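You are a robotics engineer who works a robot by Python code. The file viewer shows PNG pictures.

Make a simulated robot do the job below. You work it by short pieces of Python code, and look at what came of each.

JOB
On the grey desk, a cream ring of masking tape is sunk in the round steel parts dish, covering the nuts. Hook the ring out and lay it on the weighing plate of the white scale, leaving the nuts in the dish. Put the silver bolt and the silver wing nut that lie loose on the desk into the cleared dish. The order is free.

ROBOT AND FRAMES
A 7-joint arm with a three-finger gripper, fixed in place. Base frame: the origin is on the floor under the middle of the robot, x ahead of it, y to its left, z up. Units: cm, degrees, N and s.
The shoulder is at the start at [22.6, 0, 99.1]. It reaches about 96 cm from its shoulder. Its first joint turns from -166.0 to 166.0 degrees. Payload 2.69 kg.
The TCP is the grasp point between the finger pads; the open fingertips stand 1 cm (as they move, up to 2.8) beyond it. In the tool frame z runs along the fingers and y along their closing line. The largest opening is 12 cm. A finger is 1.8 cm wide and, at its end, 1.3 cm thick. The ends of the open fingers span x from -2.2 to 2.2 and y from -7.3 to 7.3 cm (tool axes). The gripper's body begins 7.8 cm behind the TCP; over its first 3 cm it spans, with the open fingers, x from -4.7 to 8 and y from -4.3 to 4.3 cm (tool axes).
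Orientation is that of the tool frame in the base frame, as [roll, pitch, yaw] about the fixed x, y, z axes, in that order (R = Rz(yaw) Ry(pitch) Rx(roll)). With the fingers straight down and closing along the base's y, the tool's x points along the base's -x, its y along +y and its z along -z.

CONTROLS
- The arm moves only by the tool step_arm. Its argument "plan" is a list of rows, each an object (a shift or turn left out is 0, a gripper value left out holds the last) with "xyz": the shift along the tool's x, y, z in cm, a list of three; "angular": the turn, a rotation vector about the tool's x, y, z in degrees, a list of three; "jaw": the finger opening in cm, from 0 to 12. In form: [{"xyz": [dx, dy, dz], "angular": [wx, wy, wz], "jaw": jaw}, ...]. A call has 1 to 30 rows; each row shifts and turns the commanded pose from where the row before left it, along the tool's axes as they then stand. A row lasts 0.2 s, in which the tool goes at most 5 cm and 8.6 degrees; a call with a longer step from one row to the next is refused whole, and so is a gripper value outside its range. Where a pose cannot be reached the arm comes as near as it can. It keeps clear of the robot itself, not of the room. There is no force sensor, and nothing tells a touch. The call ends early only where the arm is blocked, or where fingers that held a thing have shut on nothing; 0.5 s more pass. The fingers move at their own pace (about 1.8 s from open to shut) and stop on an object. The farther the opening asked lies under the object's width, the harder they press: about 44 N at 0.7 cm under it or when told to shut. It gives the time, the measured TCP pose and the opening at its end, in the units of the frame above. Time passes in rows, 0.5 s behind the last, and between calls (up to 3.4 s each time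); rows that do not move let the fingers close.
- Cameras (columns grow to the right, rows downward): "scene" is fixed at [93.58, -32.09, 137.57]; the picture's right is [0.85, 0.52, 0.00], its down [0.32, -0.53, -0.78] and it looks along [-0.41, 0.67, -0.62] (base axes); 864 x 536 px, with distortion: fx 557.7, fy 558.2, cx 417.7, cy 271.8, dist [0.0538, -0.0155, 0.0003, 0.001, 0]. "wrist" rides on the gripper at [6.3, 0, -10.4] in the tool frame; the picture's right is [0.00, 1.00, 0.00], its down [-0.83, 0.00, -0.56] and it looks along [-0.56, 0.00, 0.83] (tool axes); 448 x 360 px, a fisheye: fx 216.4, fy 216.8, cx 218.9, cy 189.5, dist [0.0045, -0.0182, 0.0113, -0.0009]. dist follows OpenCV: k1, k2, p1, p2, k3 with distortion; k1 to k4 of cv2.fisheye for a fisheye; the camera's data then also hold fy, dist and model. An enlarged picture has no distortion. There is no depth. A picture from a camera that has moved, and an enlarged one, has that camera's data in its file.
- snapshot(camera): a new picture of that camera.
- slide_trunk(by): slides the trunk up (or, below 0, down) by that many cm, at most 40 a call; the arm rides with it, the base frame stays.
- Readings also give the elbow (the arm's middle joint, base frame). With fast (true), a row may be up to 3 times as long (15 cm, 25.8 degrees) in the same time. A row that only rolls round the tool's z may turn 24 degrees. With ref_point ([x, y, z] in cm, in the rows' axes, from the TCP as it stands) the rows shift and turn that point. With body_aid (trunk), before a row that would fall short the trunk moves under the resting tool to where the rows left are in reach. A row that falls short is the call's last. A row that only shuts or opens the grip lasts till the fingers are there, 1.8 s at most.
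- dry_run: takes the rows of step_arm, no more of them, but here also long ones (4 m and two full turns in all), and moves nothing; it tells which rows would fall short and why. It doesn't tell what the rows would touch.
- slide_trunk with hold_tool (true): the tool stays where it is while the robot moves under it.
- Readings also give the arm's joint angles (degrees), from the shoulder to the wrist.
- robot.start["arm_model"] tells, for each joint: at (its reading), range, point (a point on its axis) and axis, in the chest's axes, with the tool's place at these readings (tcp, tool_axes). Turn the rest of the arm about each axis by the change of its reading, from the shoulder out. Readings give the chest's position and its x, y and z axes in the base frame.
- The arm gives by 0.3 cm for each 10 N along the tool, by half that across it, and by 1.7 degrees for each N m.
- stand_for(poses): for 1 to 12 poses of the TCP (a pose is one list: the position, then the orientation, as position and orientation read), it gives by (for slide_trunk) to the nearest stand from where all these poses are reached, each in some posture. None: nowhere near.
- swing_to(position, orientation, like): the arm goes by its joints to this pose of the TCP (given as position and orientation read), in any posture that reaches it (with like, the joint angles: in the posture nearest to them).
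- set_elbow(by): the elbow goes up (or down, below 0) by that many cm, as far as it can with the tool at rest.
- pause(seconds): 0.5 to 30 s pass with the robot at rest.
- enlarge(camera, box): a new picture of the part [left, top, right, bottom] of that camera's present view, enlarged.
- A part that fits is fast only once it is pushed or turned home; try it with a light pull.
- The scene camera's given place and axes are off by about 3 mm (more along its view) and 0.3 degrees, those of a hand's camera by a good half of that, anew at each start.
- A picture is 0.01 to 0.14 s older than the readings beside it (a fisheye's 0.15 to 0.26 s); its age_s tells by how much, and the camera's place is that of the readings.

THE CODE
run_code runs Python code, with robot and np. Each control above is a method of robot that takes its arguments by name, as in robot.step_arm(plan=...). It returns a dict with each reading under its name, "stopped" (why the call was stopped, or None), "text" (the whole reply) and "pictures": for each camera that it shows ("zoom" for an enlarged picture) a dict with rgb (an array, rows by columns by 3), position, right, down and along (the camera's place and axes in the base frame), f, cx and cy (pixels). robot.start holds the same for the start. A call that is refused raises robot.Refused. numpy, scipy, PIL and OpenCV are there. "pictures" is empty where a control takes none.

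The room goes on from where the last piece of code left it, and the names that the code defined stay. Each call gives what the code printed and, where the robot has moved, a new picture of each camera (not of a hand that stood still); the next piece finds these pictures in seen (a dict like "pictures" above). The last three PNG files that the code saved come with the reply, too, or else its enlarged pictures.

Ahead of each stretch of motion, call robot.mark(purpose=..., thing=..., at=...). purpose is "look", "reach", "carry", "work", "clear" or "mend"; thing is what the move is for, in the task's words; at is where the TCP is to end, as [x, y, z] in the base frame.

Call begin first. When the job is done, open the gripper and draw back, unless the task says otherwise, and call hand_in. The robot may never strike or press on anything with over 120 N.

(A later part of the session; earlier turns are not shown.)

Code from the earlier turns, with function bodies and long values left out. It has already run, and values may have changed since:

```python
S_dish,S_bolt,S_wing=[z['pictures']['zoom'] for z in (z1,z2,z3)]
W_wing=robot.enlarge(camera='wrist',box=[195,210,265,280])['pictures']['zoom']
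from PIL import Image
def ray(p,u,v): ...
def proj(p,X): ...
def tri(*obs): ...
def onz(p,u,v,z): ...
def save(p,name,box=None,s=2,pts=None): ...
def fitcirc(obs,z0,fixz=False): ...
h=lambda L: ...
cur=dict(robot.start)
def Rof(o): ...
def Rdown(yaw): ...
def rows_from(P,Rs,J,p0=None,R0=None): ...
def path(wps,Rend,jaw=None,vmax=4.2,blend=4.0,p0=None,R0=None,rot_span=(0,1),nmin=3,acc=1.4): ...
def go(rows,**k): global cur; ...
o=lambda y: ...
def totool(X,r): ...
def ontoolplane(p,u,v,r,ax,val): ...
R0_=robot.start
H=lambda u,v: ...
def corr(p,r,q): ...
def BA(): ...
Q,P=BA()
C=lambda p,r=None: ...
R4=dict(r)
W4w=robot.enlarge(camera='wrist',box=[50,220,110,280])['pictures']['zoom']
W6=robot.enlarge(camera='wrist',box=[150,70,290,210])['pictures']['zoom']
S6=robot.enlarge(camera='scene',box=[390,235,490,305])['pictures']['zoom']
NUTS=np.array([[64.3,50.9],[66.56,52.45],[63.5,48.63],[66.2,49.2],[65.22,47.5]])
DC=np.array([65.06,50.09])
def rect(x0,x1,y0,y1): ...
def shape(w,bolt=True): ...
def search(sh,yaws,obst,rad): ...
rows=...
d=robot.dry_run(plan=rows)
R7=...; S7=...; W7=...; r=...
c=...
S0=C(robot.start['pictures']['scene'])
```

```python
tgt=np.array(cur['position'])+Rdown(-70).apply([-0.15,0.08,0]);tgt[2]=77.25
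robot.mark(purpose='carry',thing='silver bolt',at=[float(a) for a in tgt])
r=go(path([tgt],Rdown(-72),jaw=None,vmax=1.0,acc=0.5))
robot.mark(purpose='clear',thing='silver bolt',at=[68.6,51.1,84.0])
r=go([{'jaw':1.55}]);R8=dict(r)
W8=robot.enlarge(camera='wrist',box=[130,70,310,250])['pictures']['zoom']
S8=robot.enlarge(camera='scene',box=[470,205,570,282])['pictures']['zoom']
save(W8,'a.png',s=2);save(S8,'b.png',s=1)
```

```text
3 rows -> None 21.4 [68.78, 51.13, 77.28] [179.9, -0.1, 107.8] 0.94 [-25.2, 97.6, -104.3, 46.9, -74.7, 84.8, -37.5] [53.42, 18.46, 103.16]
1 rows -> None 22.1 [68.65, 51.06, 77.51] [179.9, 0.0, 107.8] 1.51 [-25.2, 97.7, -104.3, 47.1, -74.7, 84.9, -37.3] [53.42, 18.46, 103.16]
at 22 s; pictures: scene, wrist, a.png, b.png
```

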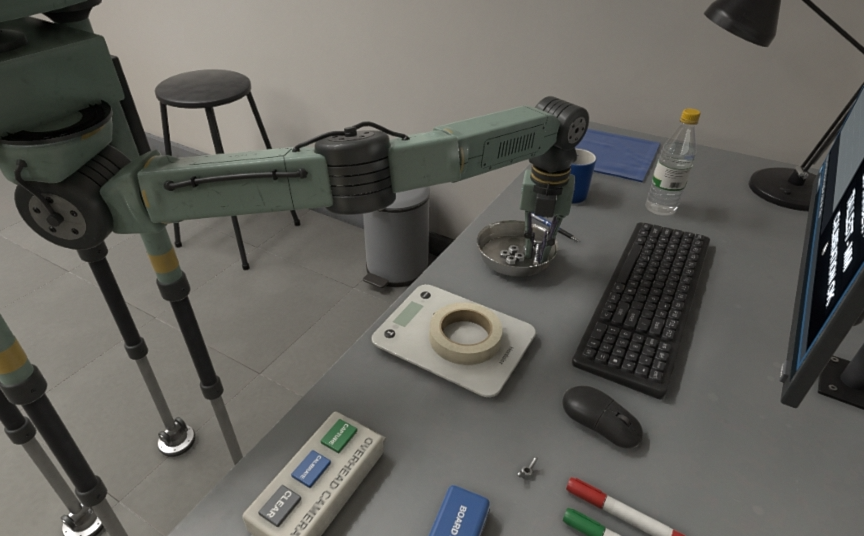

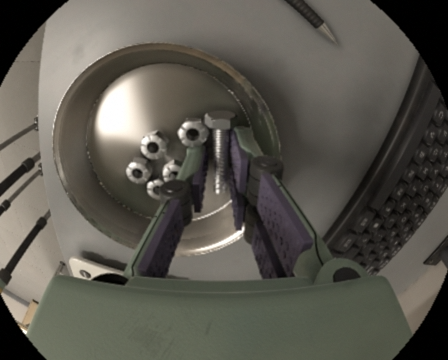

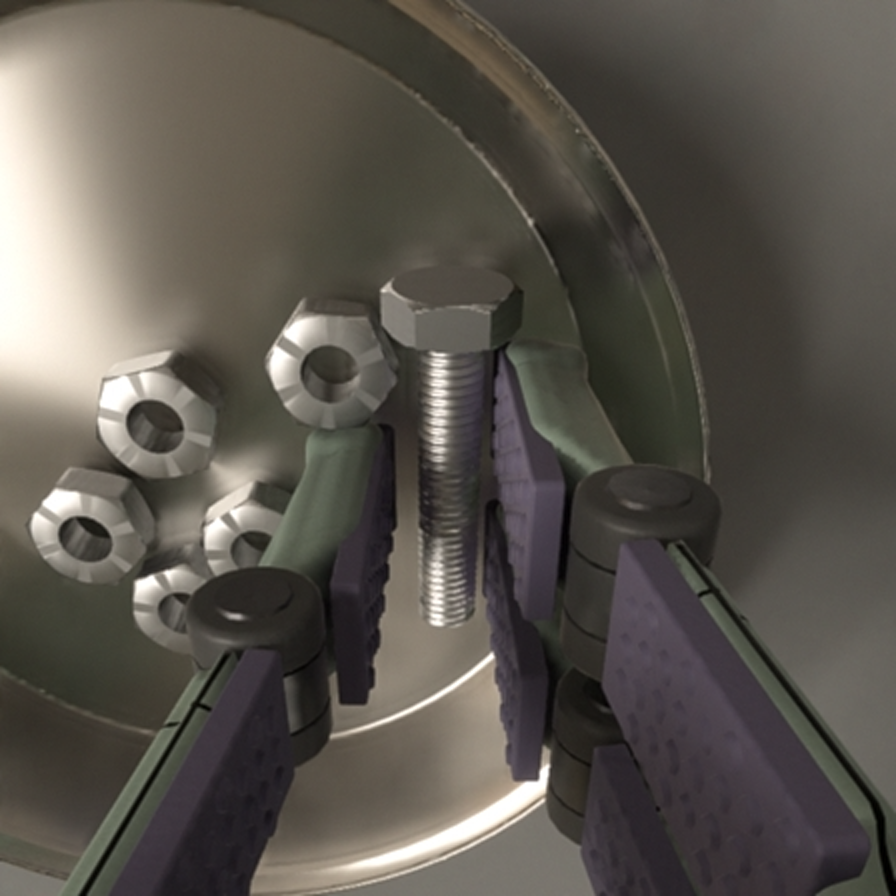

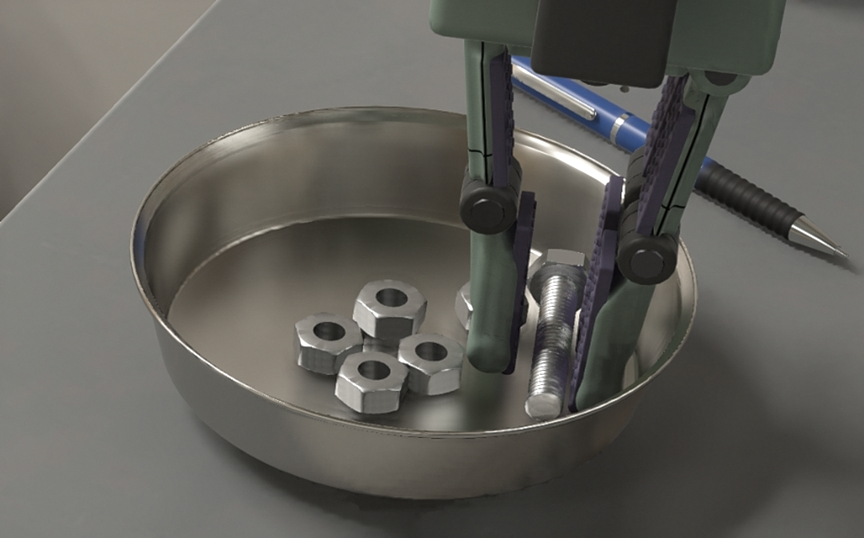

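```python
rows=path([[68.65,51.08,86.0],[84.44,9.37,85.5],[84.44,9.37,79.2]],Rdown(-106.6),jaw=None,vmax=4.2,acc=1.1,blend=4.5,rot_span=(0.1,0.88))
for q in rows[4:]: q['jaw']=3.0
d=robot.dry_run(plan=rows);print(d['text'])
if 'every row' in d['text']:
    robot.mark(purpose='reach',thing='silver wing nut',at=[84.44,9.37,75.8])
    r=go(rows);R9=dict(r)
    W9=robot.enlarge(camera='wrist',box=[160,85,280,205])['pictures']['zoom']
    S9=robot.enlarge(camera='scene',box=[460,395,610,505])['pictures']['zoom']
    save(W9,'a.png',s=2,pts=proj(C(W9,R9),np.array([P['wh'],P['w1'],P['w2']])));save(S9,'b.png',s=1)
```

```text
every row is in reach
18 rows -> None 26.1 [84.57, 9.51, 78.92] [-179.9, 0.1, 73.7] 3.05 [24.9, 104.4, -105.7, 70.3, -70.8, 80.9, -32.0] [56.04, -11.62, 107.17]
at 26 s; pictures: scene, wrist, a.png, b.png
```

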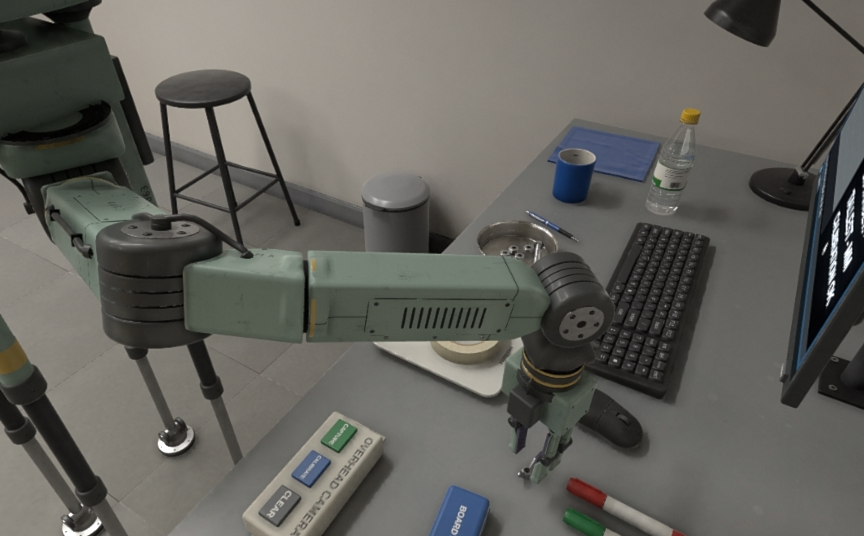

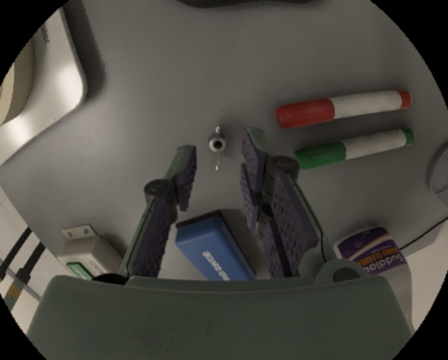

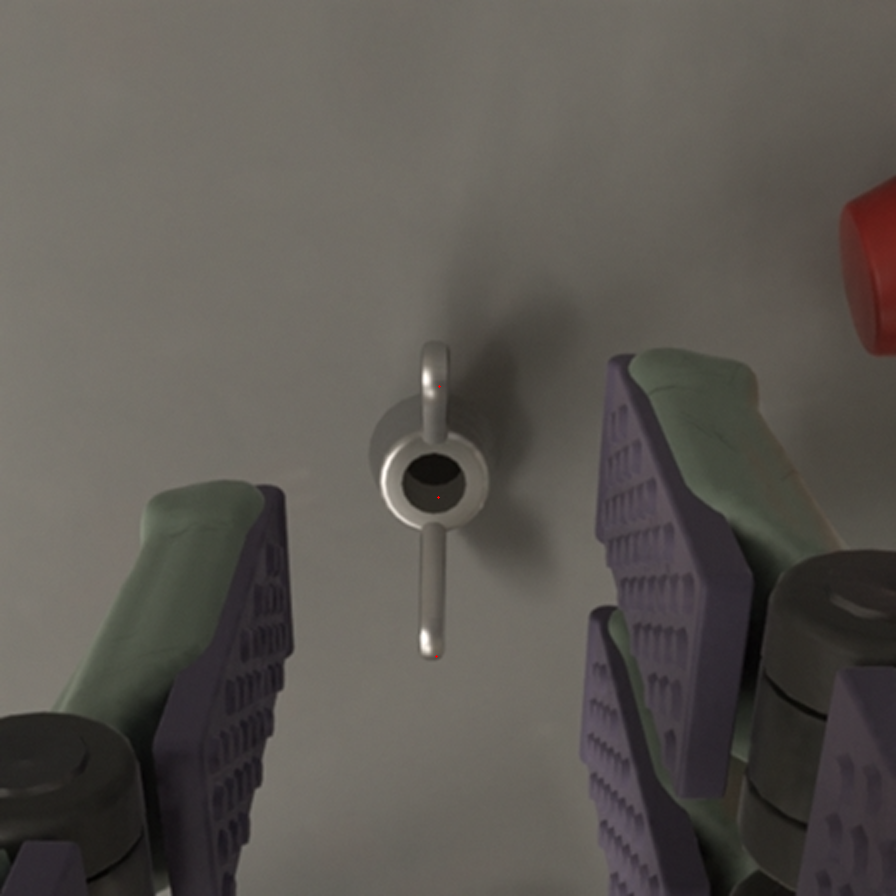

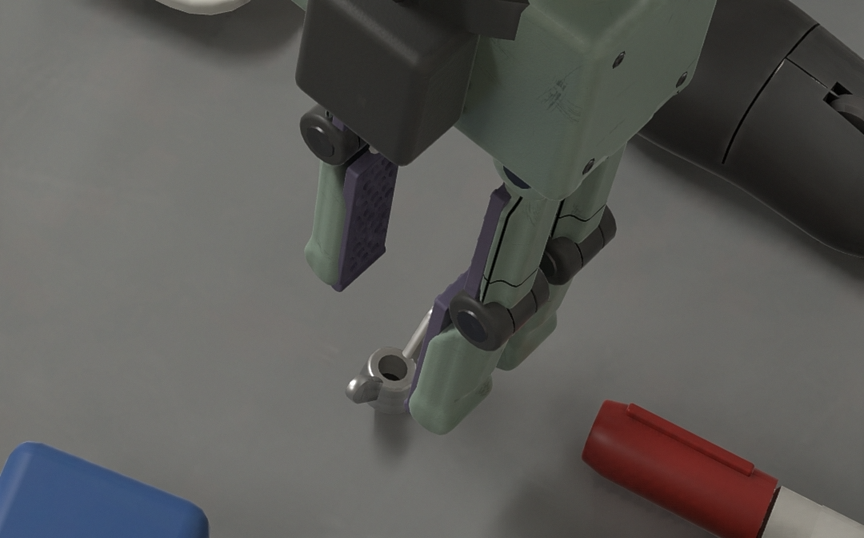

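```python
wh,e=tri((C(S9),392,367),(C(W9,R9),*H(434,483)));print(wh,e,totool(wh,R9))
tp,e=tri((C(S9),385,251),(C(W9,R9),*H(284,489)));print('tip',tp,e,totool(tp,R9))
# bore's lower edge -> desk height
ob=[(C(S_wing),[(382,309),(400,306),(416,316)]),(C(W9,R9),h([(409,470),(434,485),(459,470)]))]
top=[(C(S_wing),[(373,293),(402,268),(432,297),(403,322)]),(C(W9,R9),h([(402,483),(434,453),(466,483),(434,514)]))]
ct=fitcirc(top,73.6);print('bore top',ct)
for p,pts in ob:
    for u,v in pts:
        zs=np.linspace(72,73.4,141);print(round(zs[np.argmin([abs(np.linalg.norm(onz(p,u,v,z)[:2]-ct[0][:2])-ct[0][2]) for z in zs])],2),end=' ')
print()
print('body top dia',np.linalg.norm(onz(C(W9,R9),*H(380,480),73.6)-onz(C(W9,R9),*H(489,480),73.6)),'bottom',np.linalg.norm(onz(C(W9,R9),*H(370,450),72.85)-onz(C(W9,R9),*H(499,450),72.85)))
```

```text
[84.39  9.48 73.36] [0.01, 0.01] [-0.07 -0.16  5.56]
tip [83.27 10.83 75.93] [0.02, 0.02] [ 0.91 -1.61  2.99]
bore top (array([84.4 ,  9.47,  0.38, 73.36]), np.float64(0.011219386146210764))
72.44 72.52 72.52 72.39 72.46 72.34 
body top dia 1.265678837945238 bottom 1.5495604574629225
at 26 s; pictures: none, as the robot has not moved
```

```python
tgt=np.array(cur['position'])+Rdown(-106.4).apply([-0.05,-0.08,0]);tgt[2]=75.66
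robot.mark(purpose='reach',thing='silver wing nut',at=[float(a) for a in tgt])
r=go(path([tgt],Rdown(-106.5),jaw=None,vmax=1.5,acc=0.8)+[{'jaw':0.0}]);R10=dict(r)
W10=robot.enlarge(camera='wrist',box=[160,85,280,205])['pictures']['zoom']
S10=robot.enlarge(camera='scene',box=[470,415,590,505])['pictures']['zoom']
save(W10,'a.png',s=2);save(S10,'b.png',s=1)
NUTS=np.array([[64.37,50.87],[66.62,52.46],[63.56,48.6],[66.23,49.18],[65.28,47.6]])
search(shape(1.9,False),range(-150,-89,5),NUTS,[.93]*5)
```

```text
6 rows -> None 28.4 [84.41, 9.43, 75.77] [179.9, -0.1, 73.3] 1.09 [25.3, 102.1, -107.2, 71.5, -72.7, 77.9, -30.7] [56.04, -11.93, 105.59]
-150 [68.06 49.59] 0.03
-145 [68.16 49.59] 0.0
-140 [68.16 49.69] -0.06
-135 [68.26 49.69] -0.06
-130 [62.06 52.79] -0.08
-125 [61.86 52.59] -0.1
-120 [61.76 52.39] -0.08
-115 [61.56 52.09] -0.09
-110 [61.26 51.49] -0.07
-105 [63.86 54.19] -0.08
-100 [63.76 54.19] -0.06
-95 [63.56 54.09] 0.01
-90 [63.36 54.09] 0.01
at 28 s; pictures: scene, wrist, a.png, b.png
```

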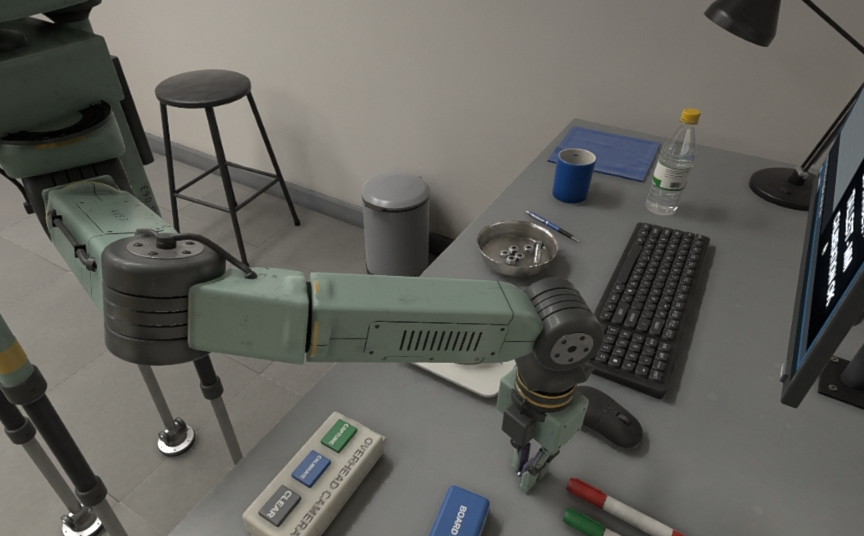

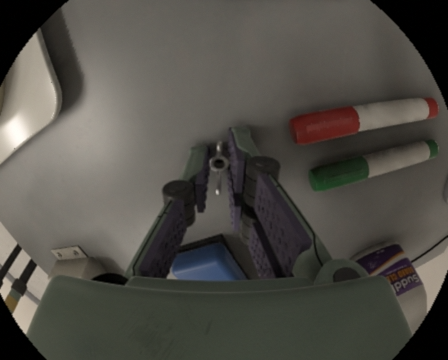

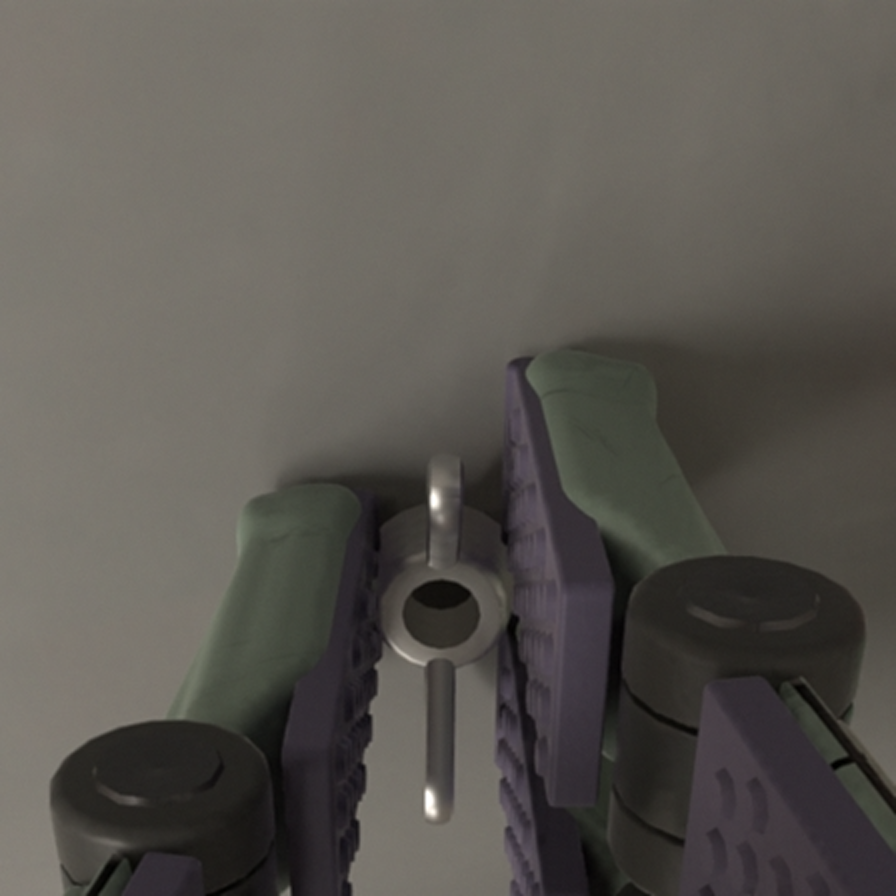

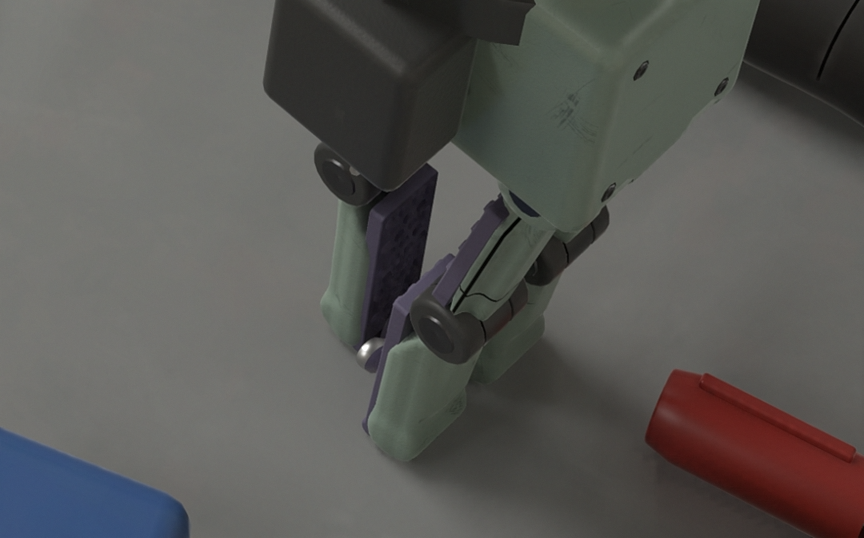

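```python
S10d=robot.enlarge(camera='scene',box=[470,205,570,282])['pictures']['zoom']
search(shape(1.9,False),range(-100,-54,5),list(NUTS)+[[68.66+0.31*t,51.1-0.95*t] for t in (-3,-2,-1,0,1,2)],[.93]*5+[1,.6,.6,.6,.6,.6])
save(S10d,'a.png',s=1,pts=proj(C(S10d),np.c_[NUTS,[74.97]*5]))
```

```text
-100 [63.76 54.19] -0.06
-95 [63.56 54.09] 0.01
-90 [63.36 54.09] 0.01
-85 [63.16 53.99] 0.01
-80 [62.76 53.79] 0.02
-75 [62.46 53.59] -0.01
-70 [62.16 53.39] -0.03
-65 [62.06 53.19] -0.05
-60 [62.66 53.19] -0.02
-55 [62.56 52.99] -0.04
at 28 s; pictures: a.png
```

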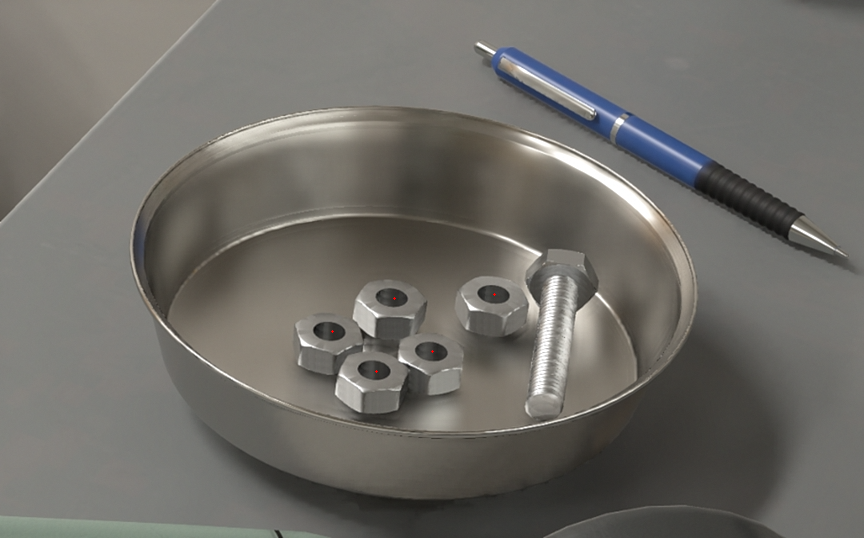

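```python
rows=path([[84.41,9.43,85.0],[63.36,54.05,85.0],[63.36,54.05,78.3]],Rdown(-90),jaw=None,vmax=3.8,acc=0.9,blend=4.5,rot_span=(0.08,0.88))
d=robot.dry_run(plan=rows);print(d['text'])
if 'every row' in d['text']:
    robot.mark(purpose='carry',thing='silver wing nut',at=[63.36,54.05,77.25])
    r=go(rows);R11=dict(r)
    W11=robot.enlarge(camera='wrist',box=[130,70,310,250])['pictures']['zoom']
    S11=robot.enlarge(camera='scene',box=[470,205,570,282])['pictures']['zoom']
    save(W11,'a.png',s=2);save(S11,'b.png',s=1)
```

```text
every row is in reach
21 rows -> None 33.1 [63.41, 54.01, 78.32] [180.0, 0.0, 89.9] 1.09 [-27.9, 100.4, -106.3, 52.4, -71.7, 83.8, -12.0] [52.42, 19.52, 104.66]
at 33 s; pictures: scene, wrist, a.png, b.png
```

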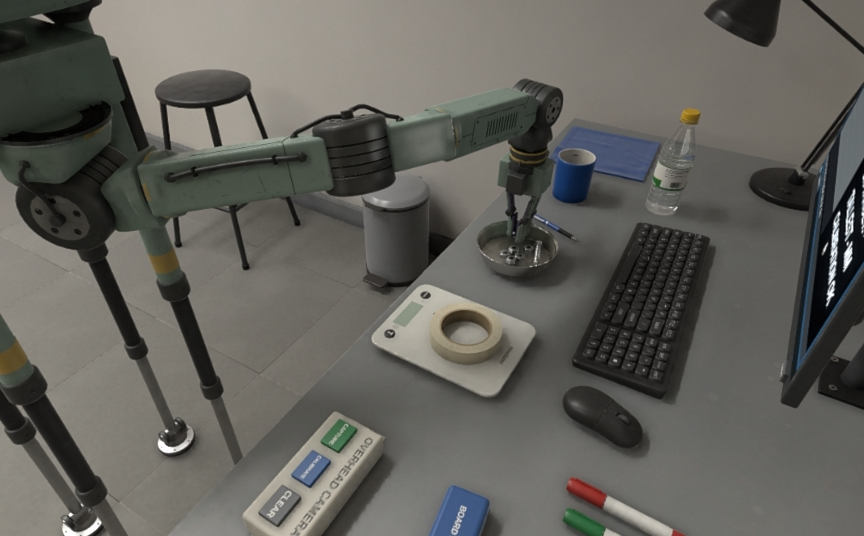

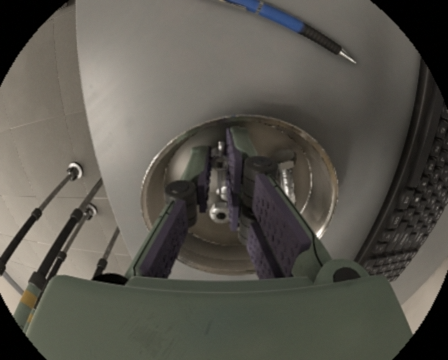

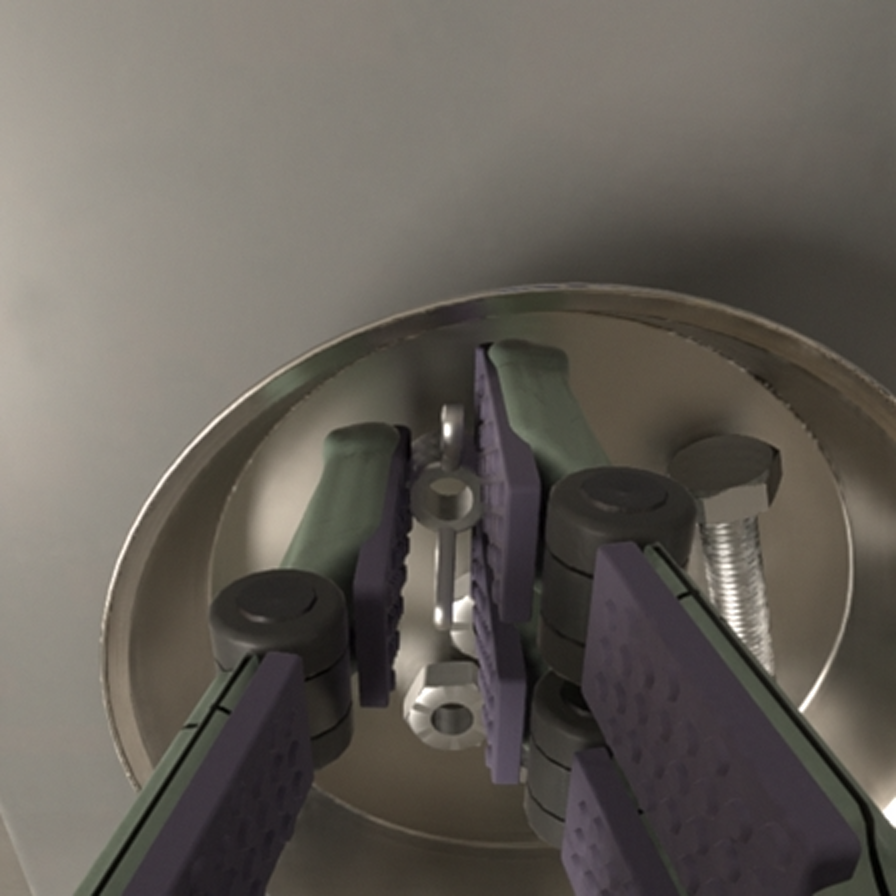

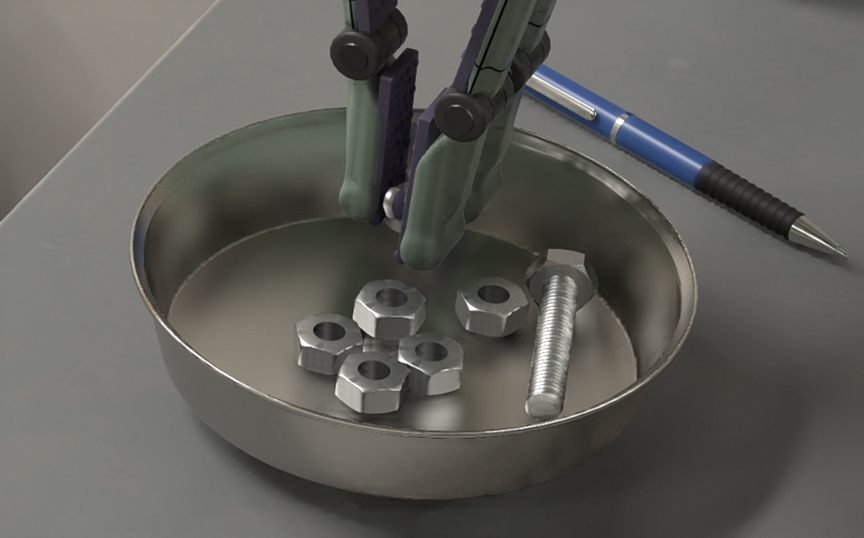

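```python
robot.mark(purpose='carry',thing='silver wing nut',at=[63.4,54.08,77.25])
r=go(path([[63.4,54.08,77.25]],Rdown(-90),jaw=None,vmax=1.0,acc=0.5))
robot.mark(purpose='clear',thing='silver wing nut',at=[57.0,47.0,97.0])
r=go([{'jaw':1.85}]);R12=dict(r)
W12=robot.enlarge(camera='wrist',box=[130,70,310,250])['pictures']['zoom']
S12=robot.enlarge(camera='scene',box=[470,205,570,282])['pictures']['zoom']
save(W12,'a.png',s=2);save(S12,'b.png',s=1)
```

```text
3 rows -> None 33.9 [63.57, 54.05, 77.4] [179.8, 0.1, 89.7] 1.09 [-28.0, 99.7, -106.7, 52.1, -72.2, 83.2, -12.1] [52.48, 19.46, 104.49]
1 rows -> None 34.4 [63.49, 54.03, 77.38] [179.8, 0.2, 90.1] 1.87 [-28.1, 99.7, -106.7, 52.1, -72.3, 83.2, -12.4] [52.67, 19.7, 104.09]
at 34 s; pictures: scene, wrist, a.png, b.png
```

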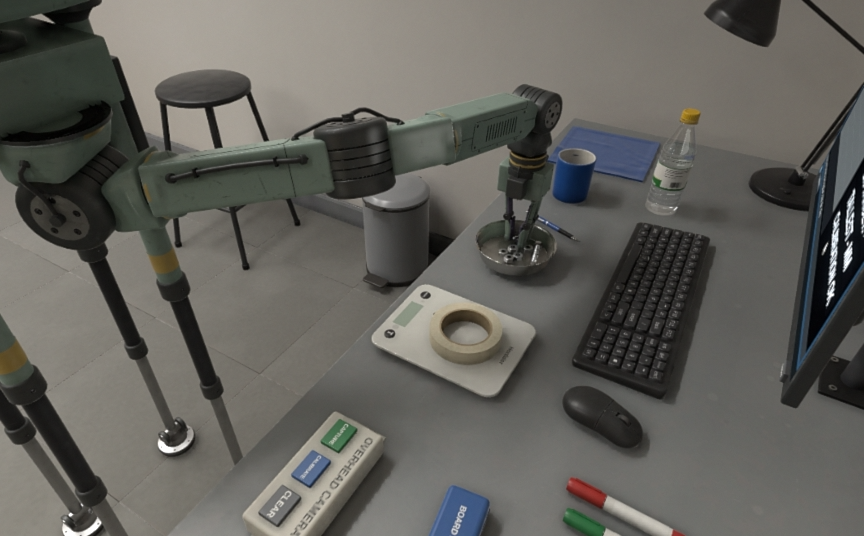

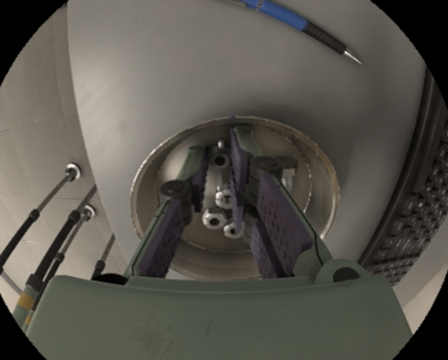

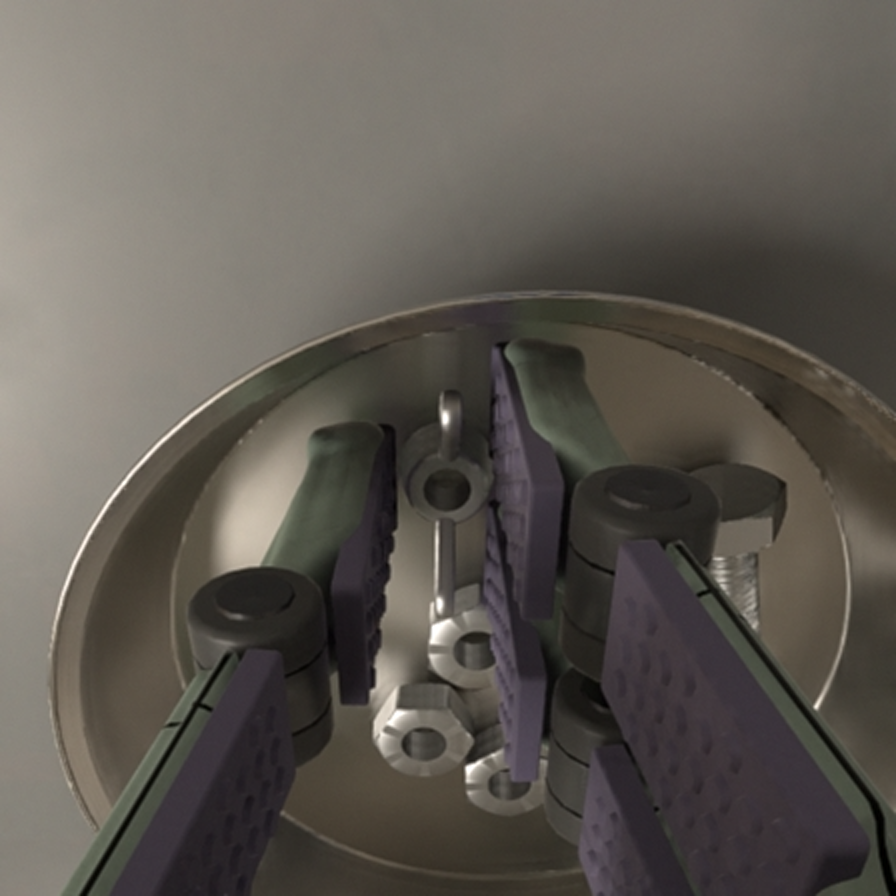

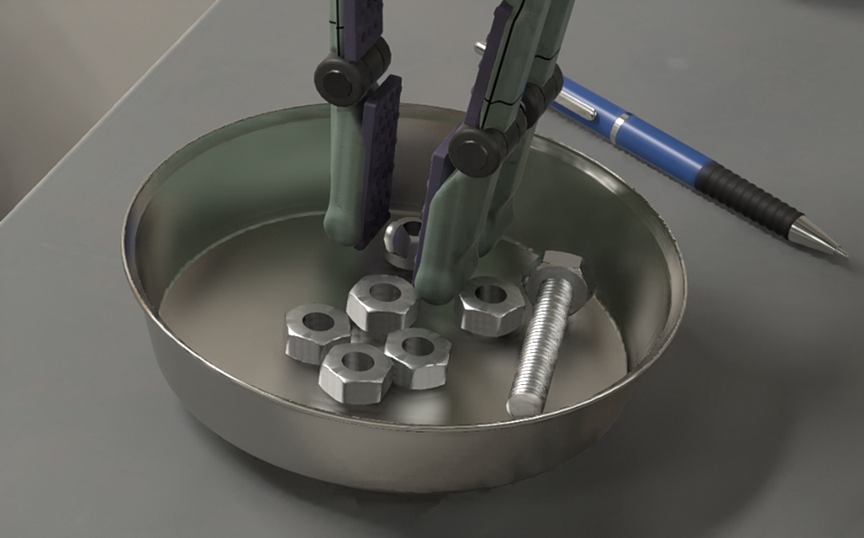

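```python
robot.mark(purpose='clear',thing='silver wing nut',at=[56.0,46.0,98.0])
rows=path([[63.52,54.03,87.0],[56.0,46.0,98.0]],Rdown(-90),jaw=None,vmax=3.8,acc=0.9,blend=4.5)
for q in rows[4:]: q['jaw']=12.0
r=go(rows)
Fd=robot.enlarge(camera='scene',box=[465,200,585,285])['pictures']['zoom']
Fs=robot.enlarge(camera='scene',box=[360,270,560,410])['pictures']['zoom']
now=robot.snapshot(camera='scene')['pictures']['scene']['rgb']
save(Fd,'a.png',s=1);save(Fs,'b.png',s=1)
Image.fromarray(np.clip(np.abs(now.astype(int)-robot.start['pictures']['scene']['rgb'])*3,0,255).astype('uint8')).save('c.png')
print(fitcirc([(C(S12),[(122,250),(385,103),(687,285),(450,432)])],76.93,True))
```

```text
11 rows -> None 36.9 [55.98, 46.08, 97.94] [-179.7, -0.5, 90.3] 12.02 [-12.4, 115.3, -87.0, 76.1, -65.6, 98.2, 0.8] [53.66, 10.51, 114.87]
(array([64.74, 50.08,  7.53, 76.93]), np.float64(0.04964989971755607))
at 37 s; pictures: scene, wrist, a.png, b.png, c.png
```

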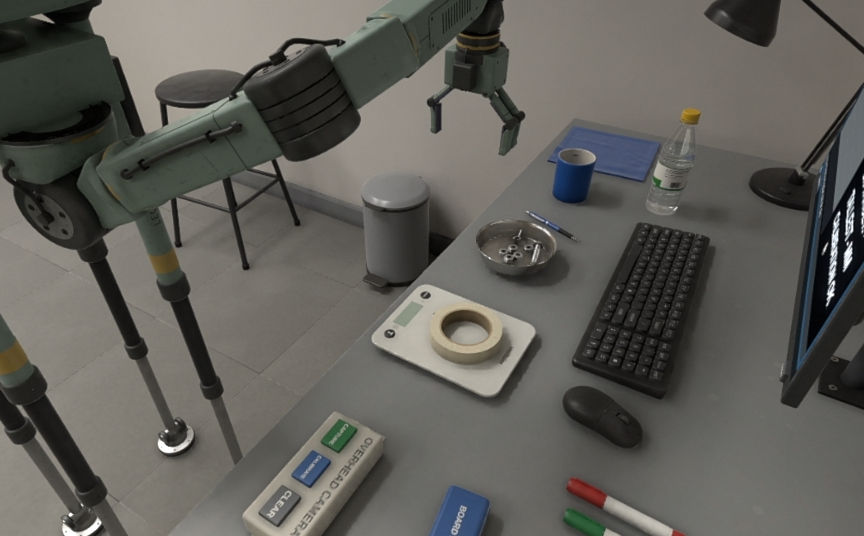

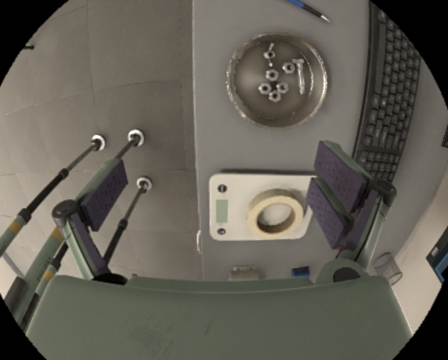

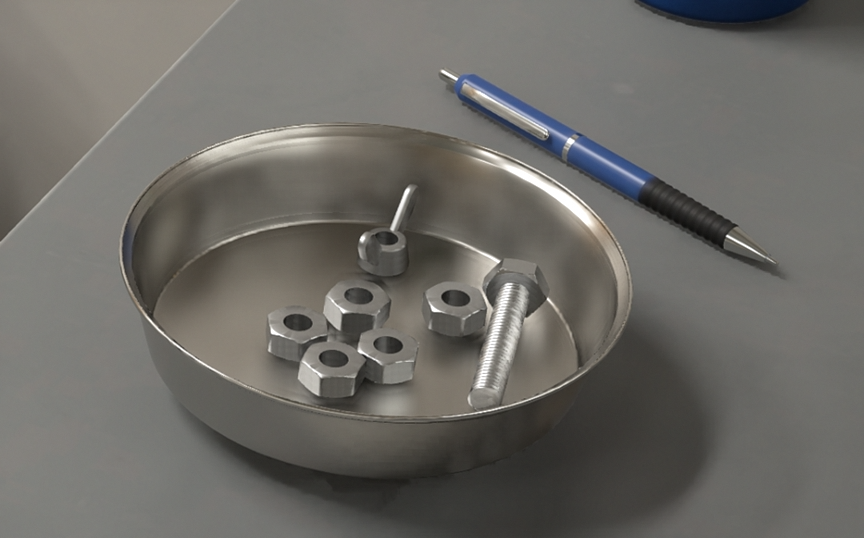

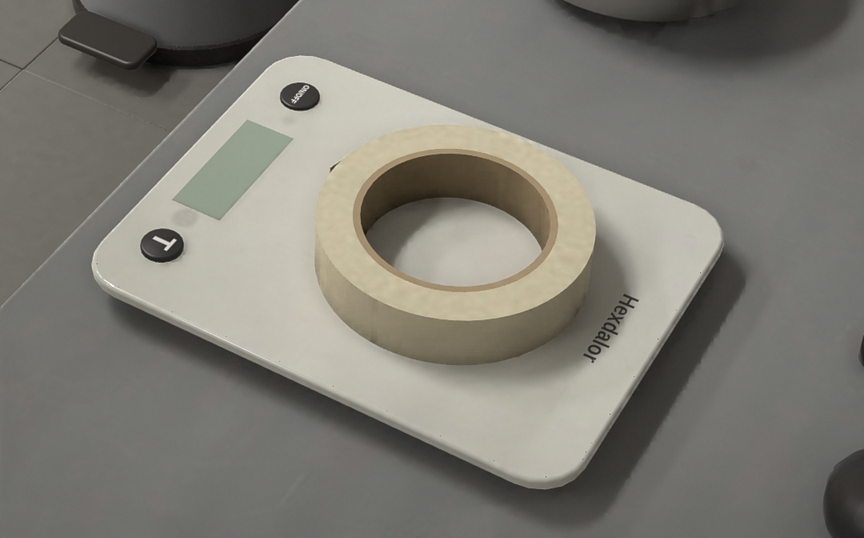

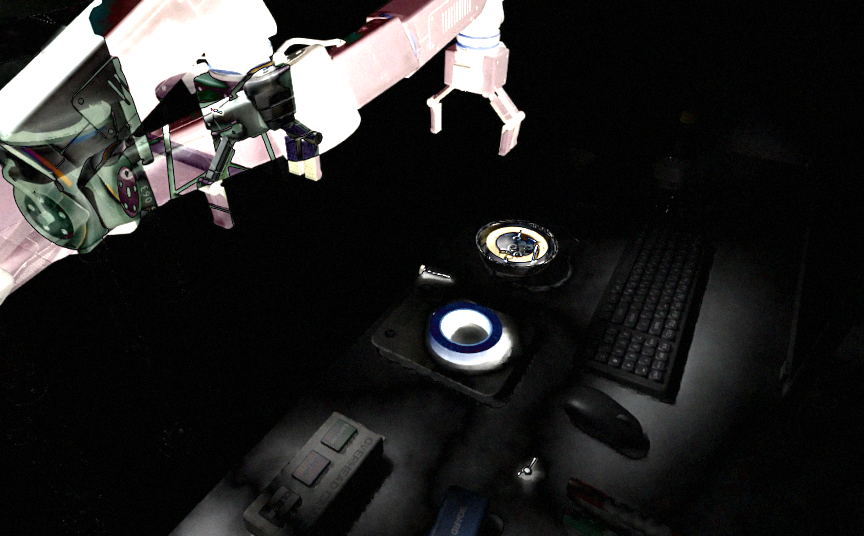

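Request:
hand_in()

```text
Handed in.
```

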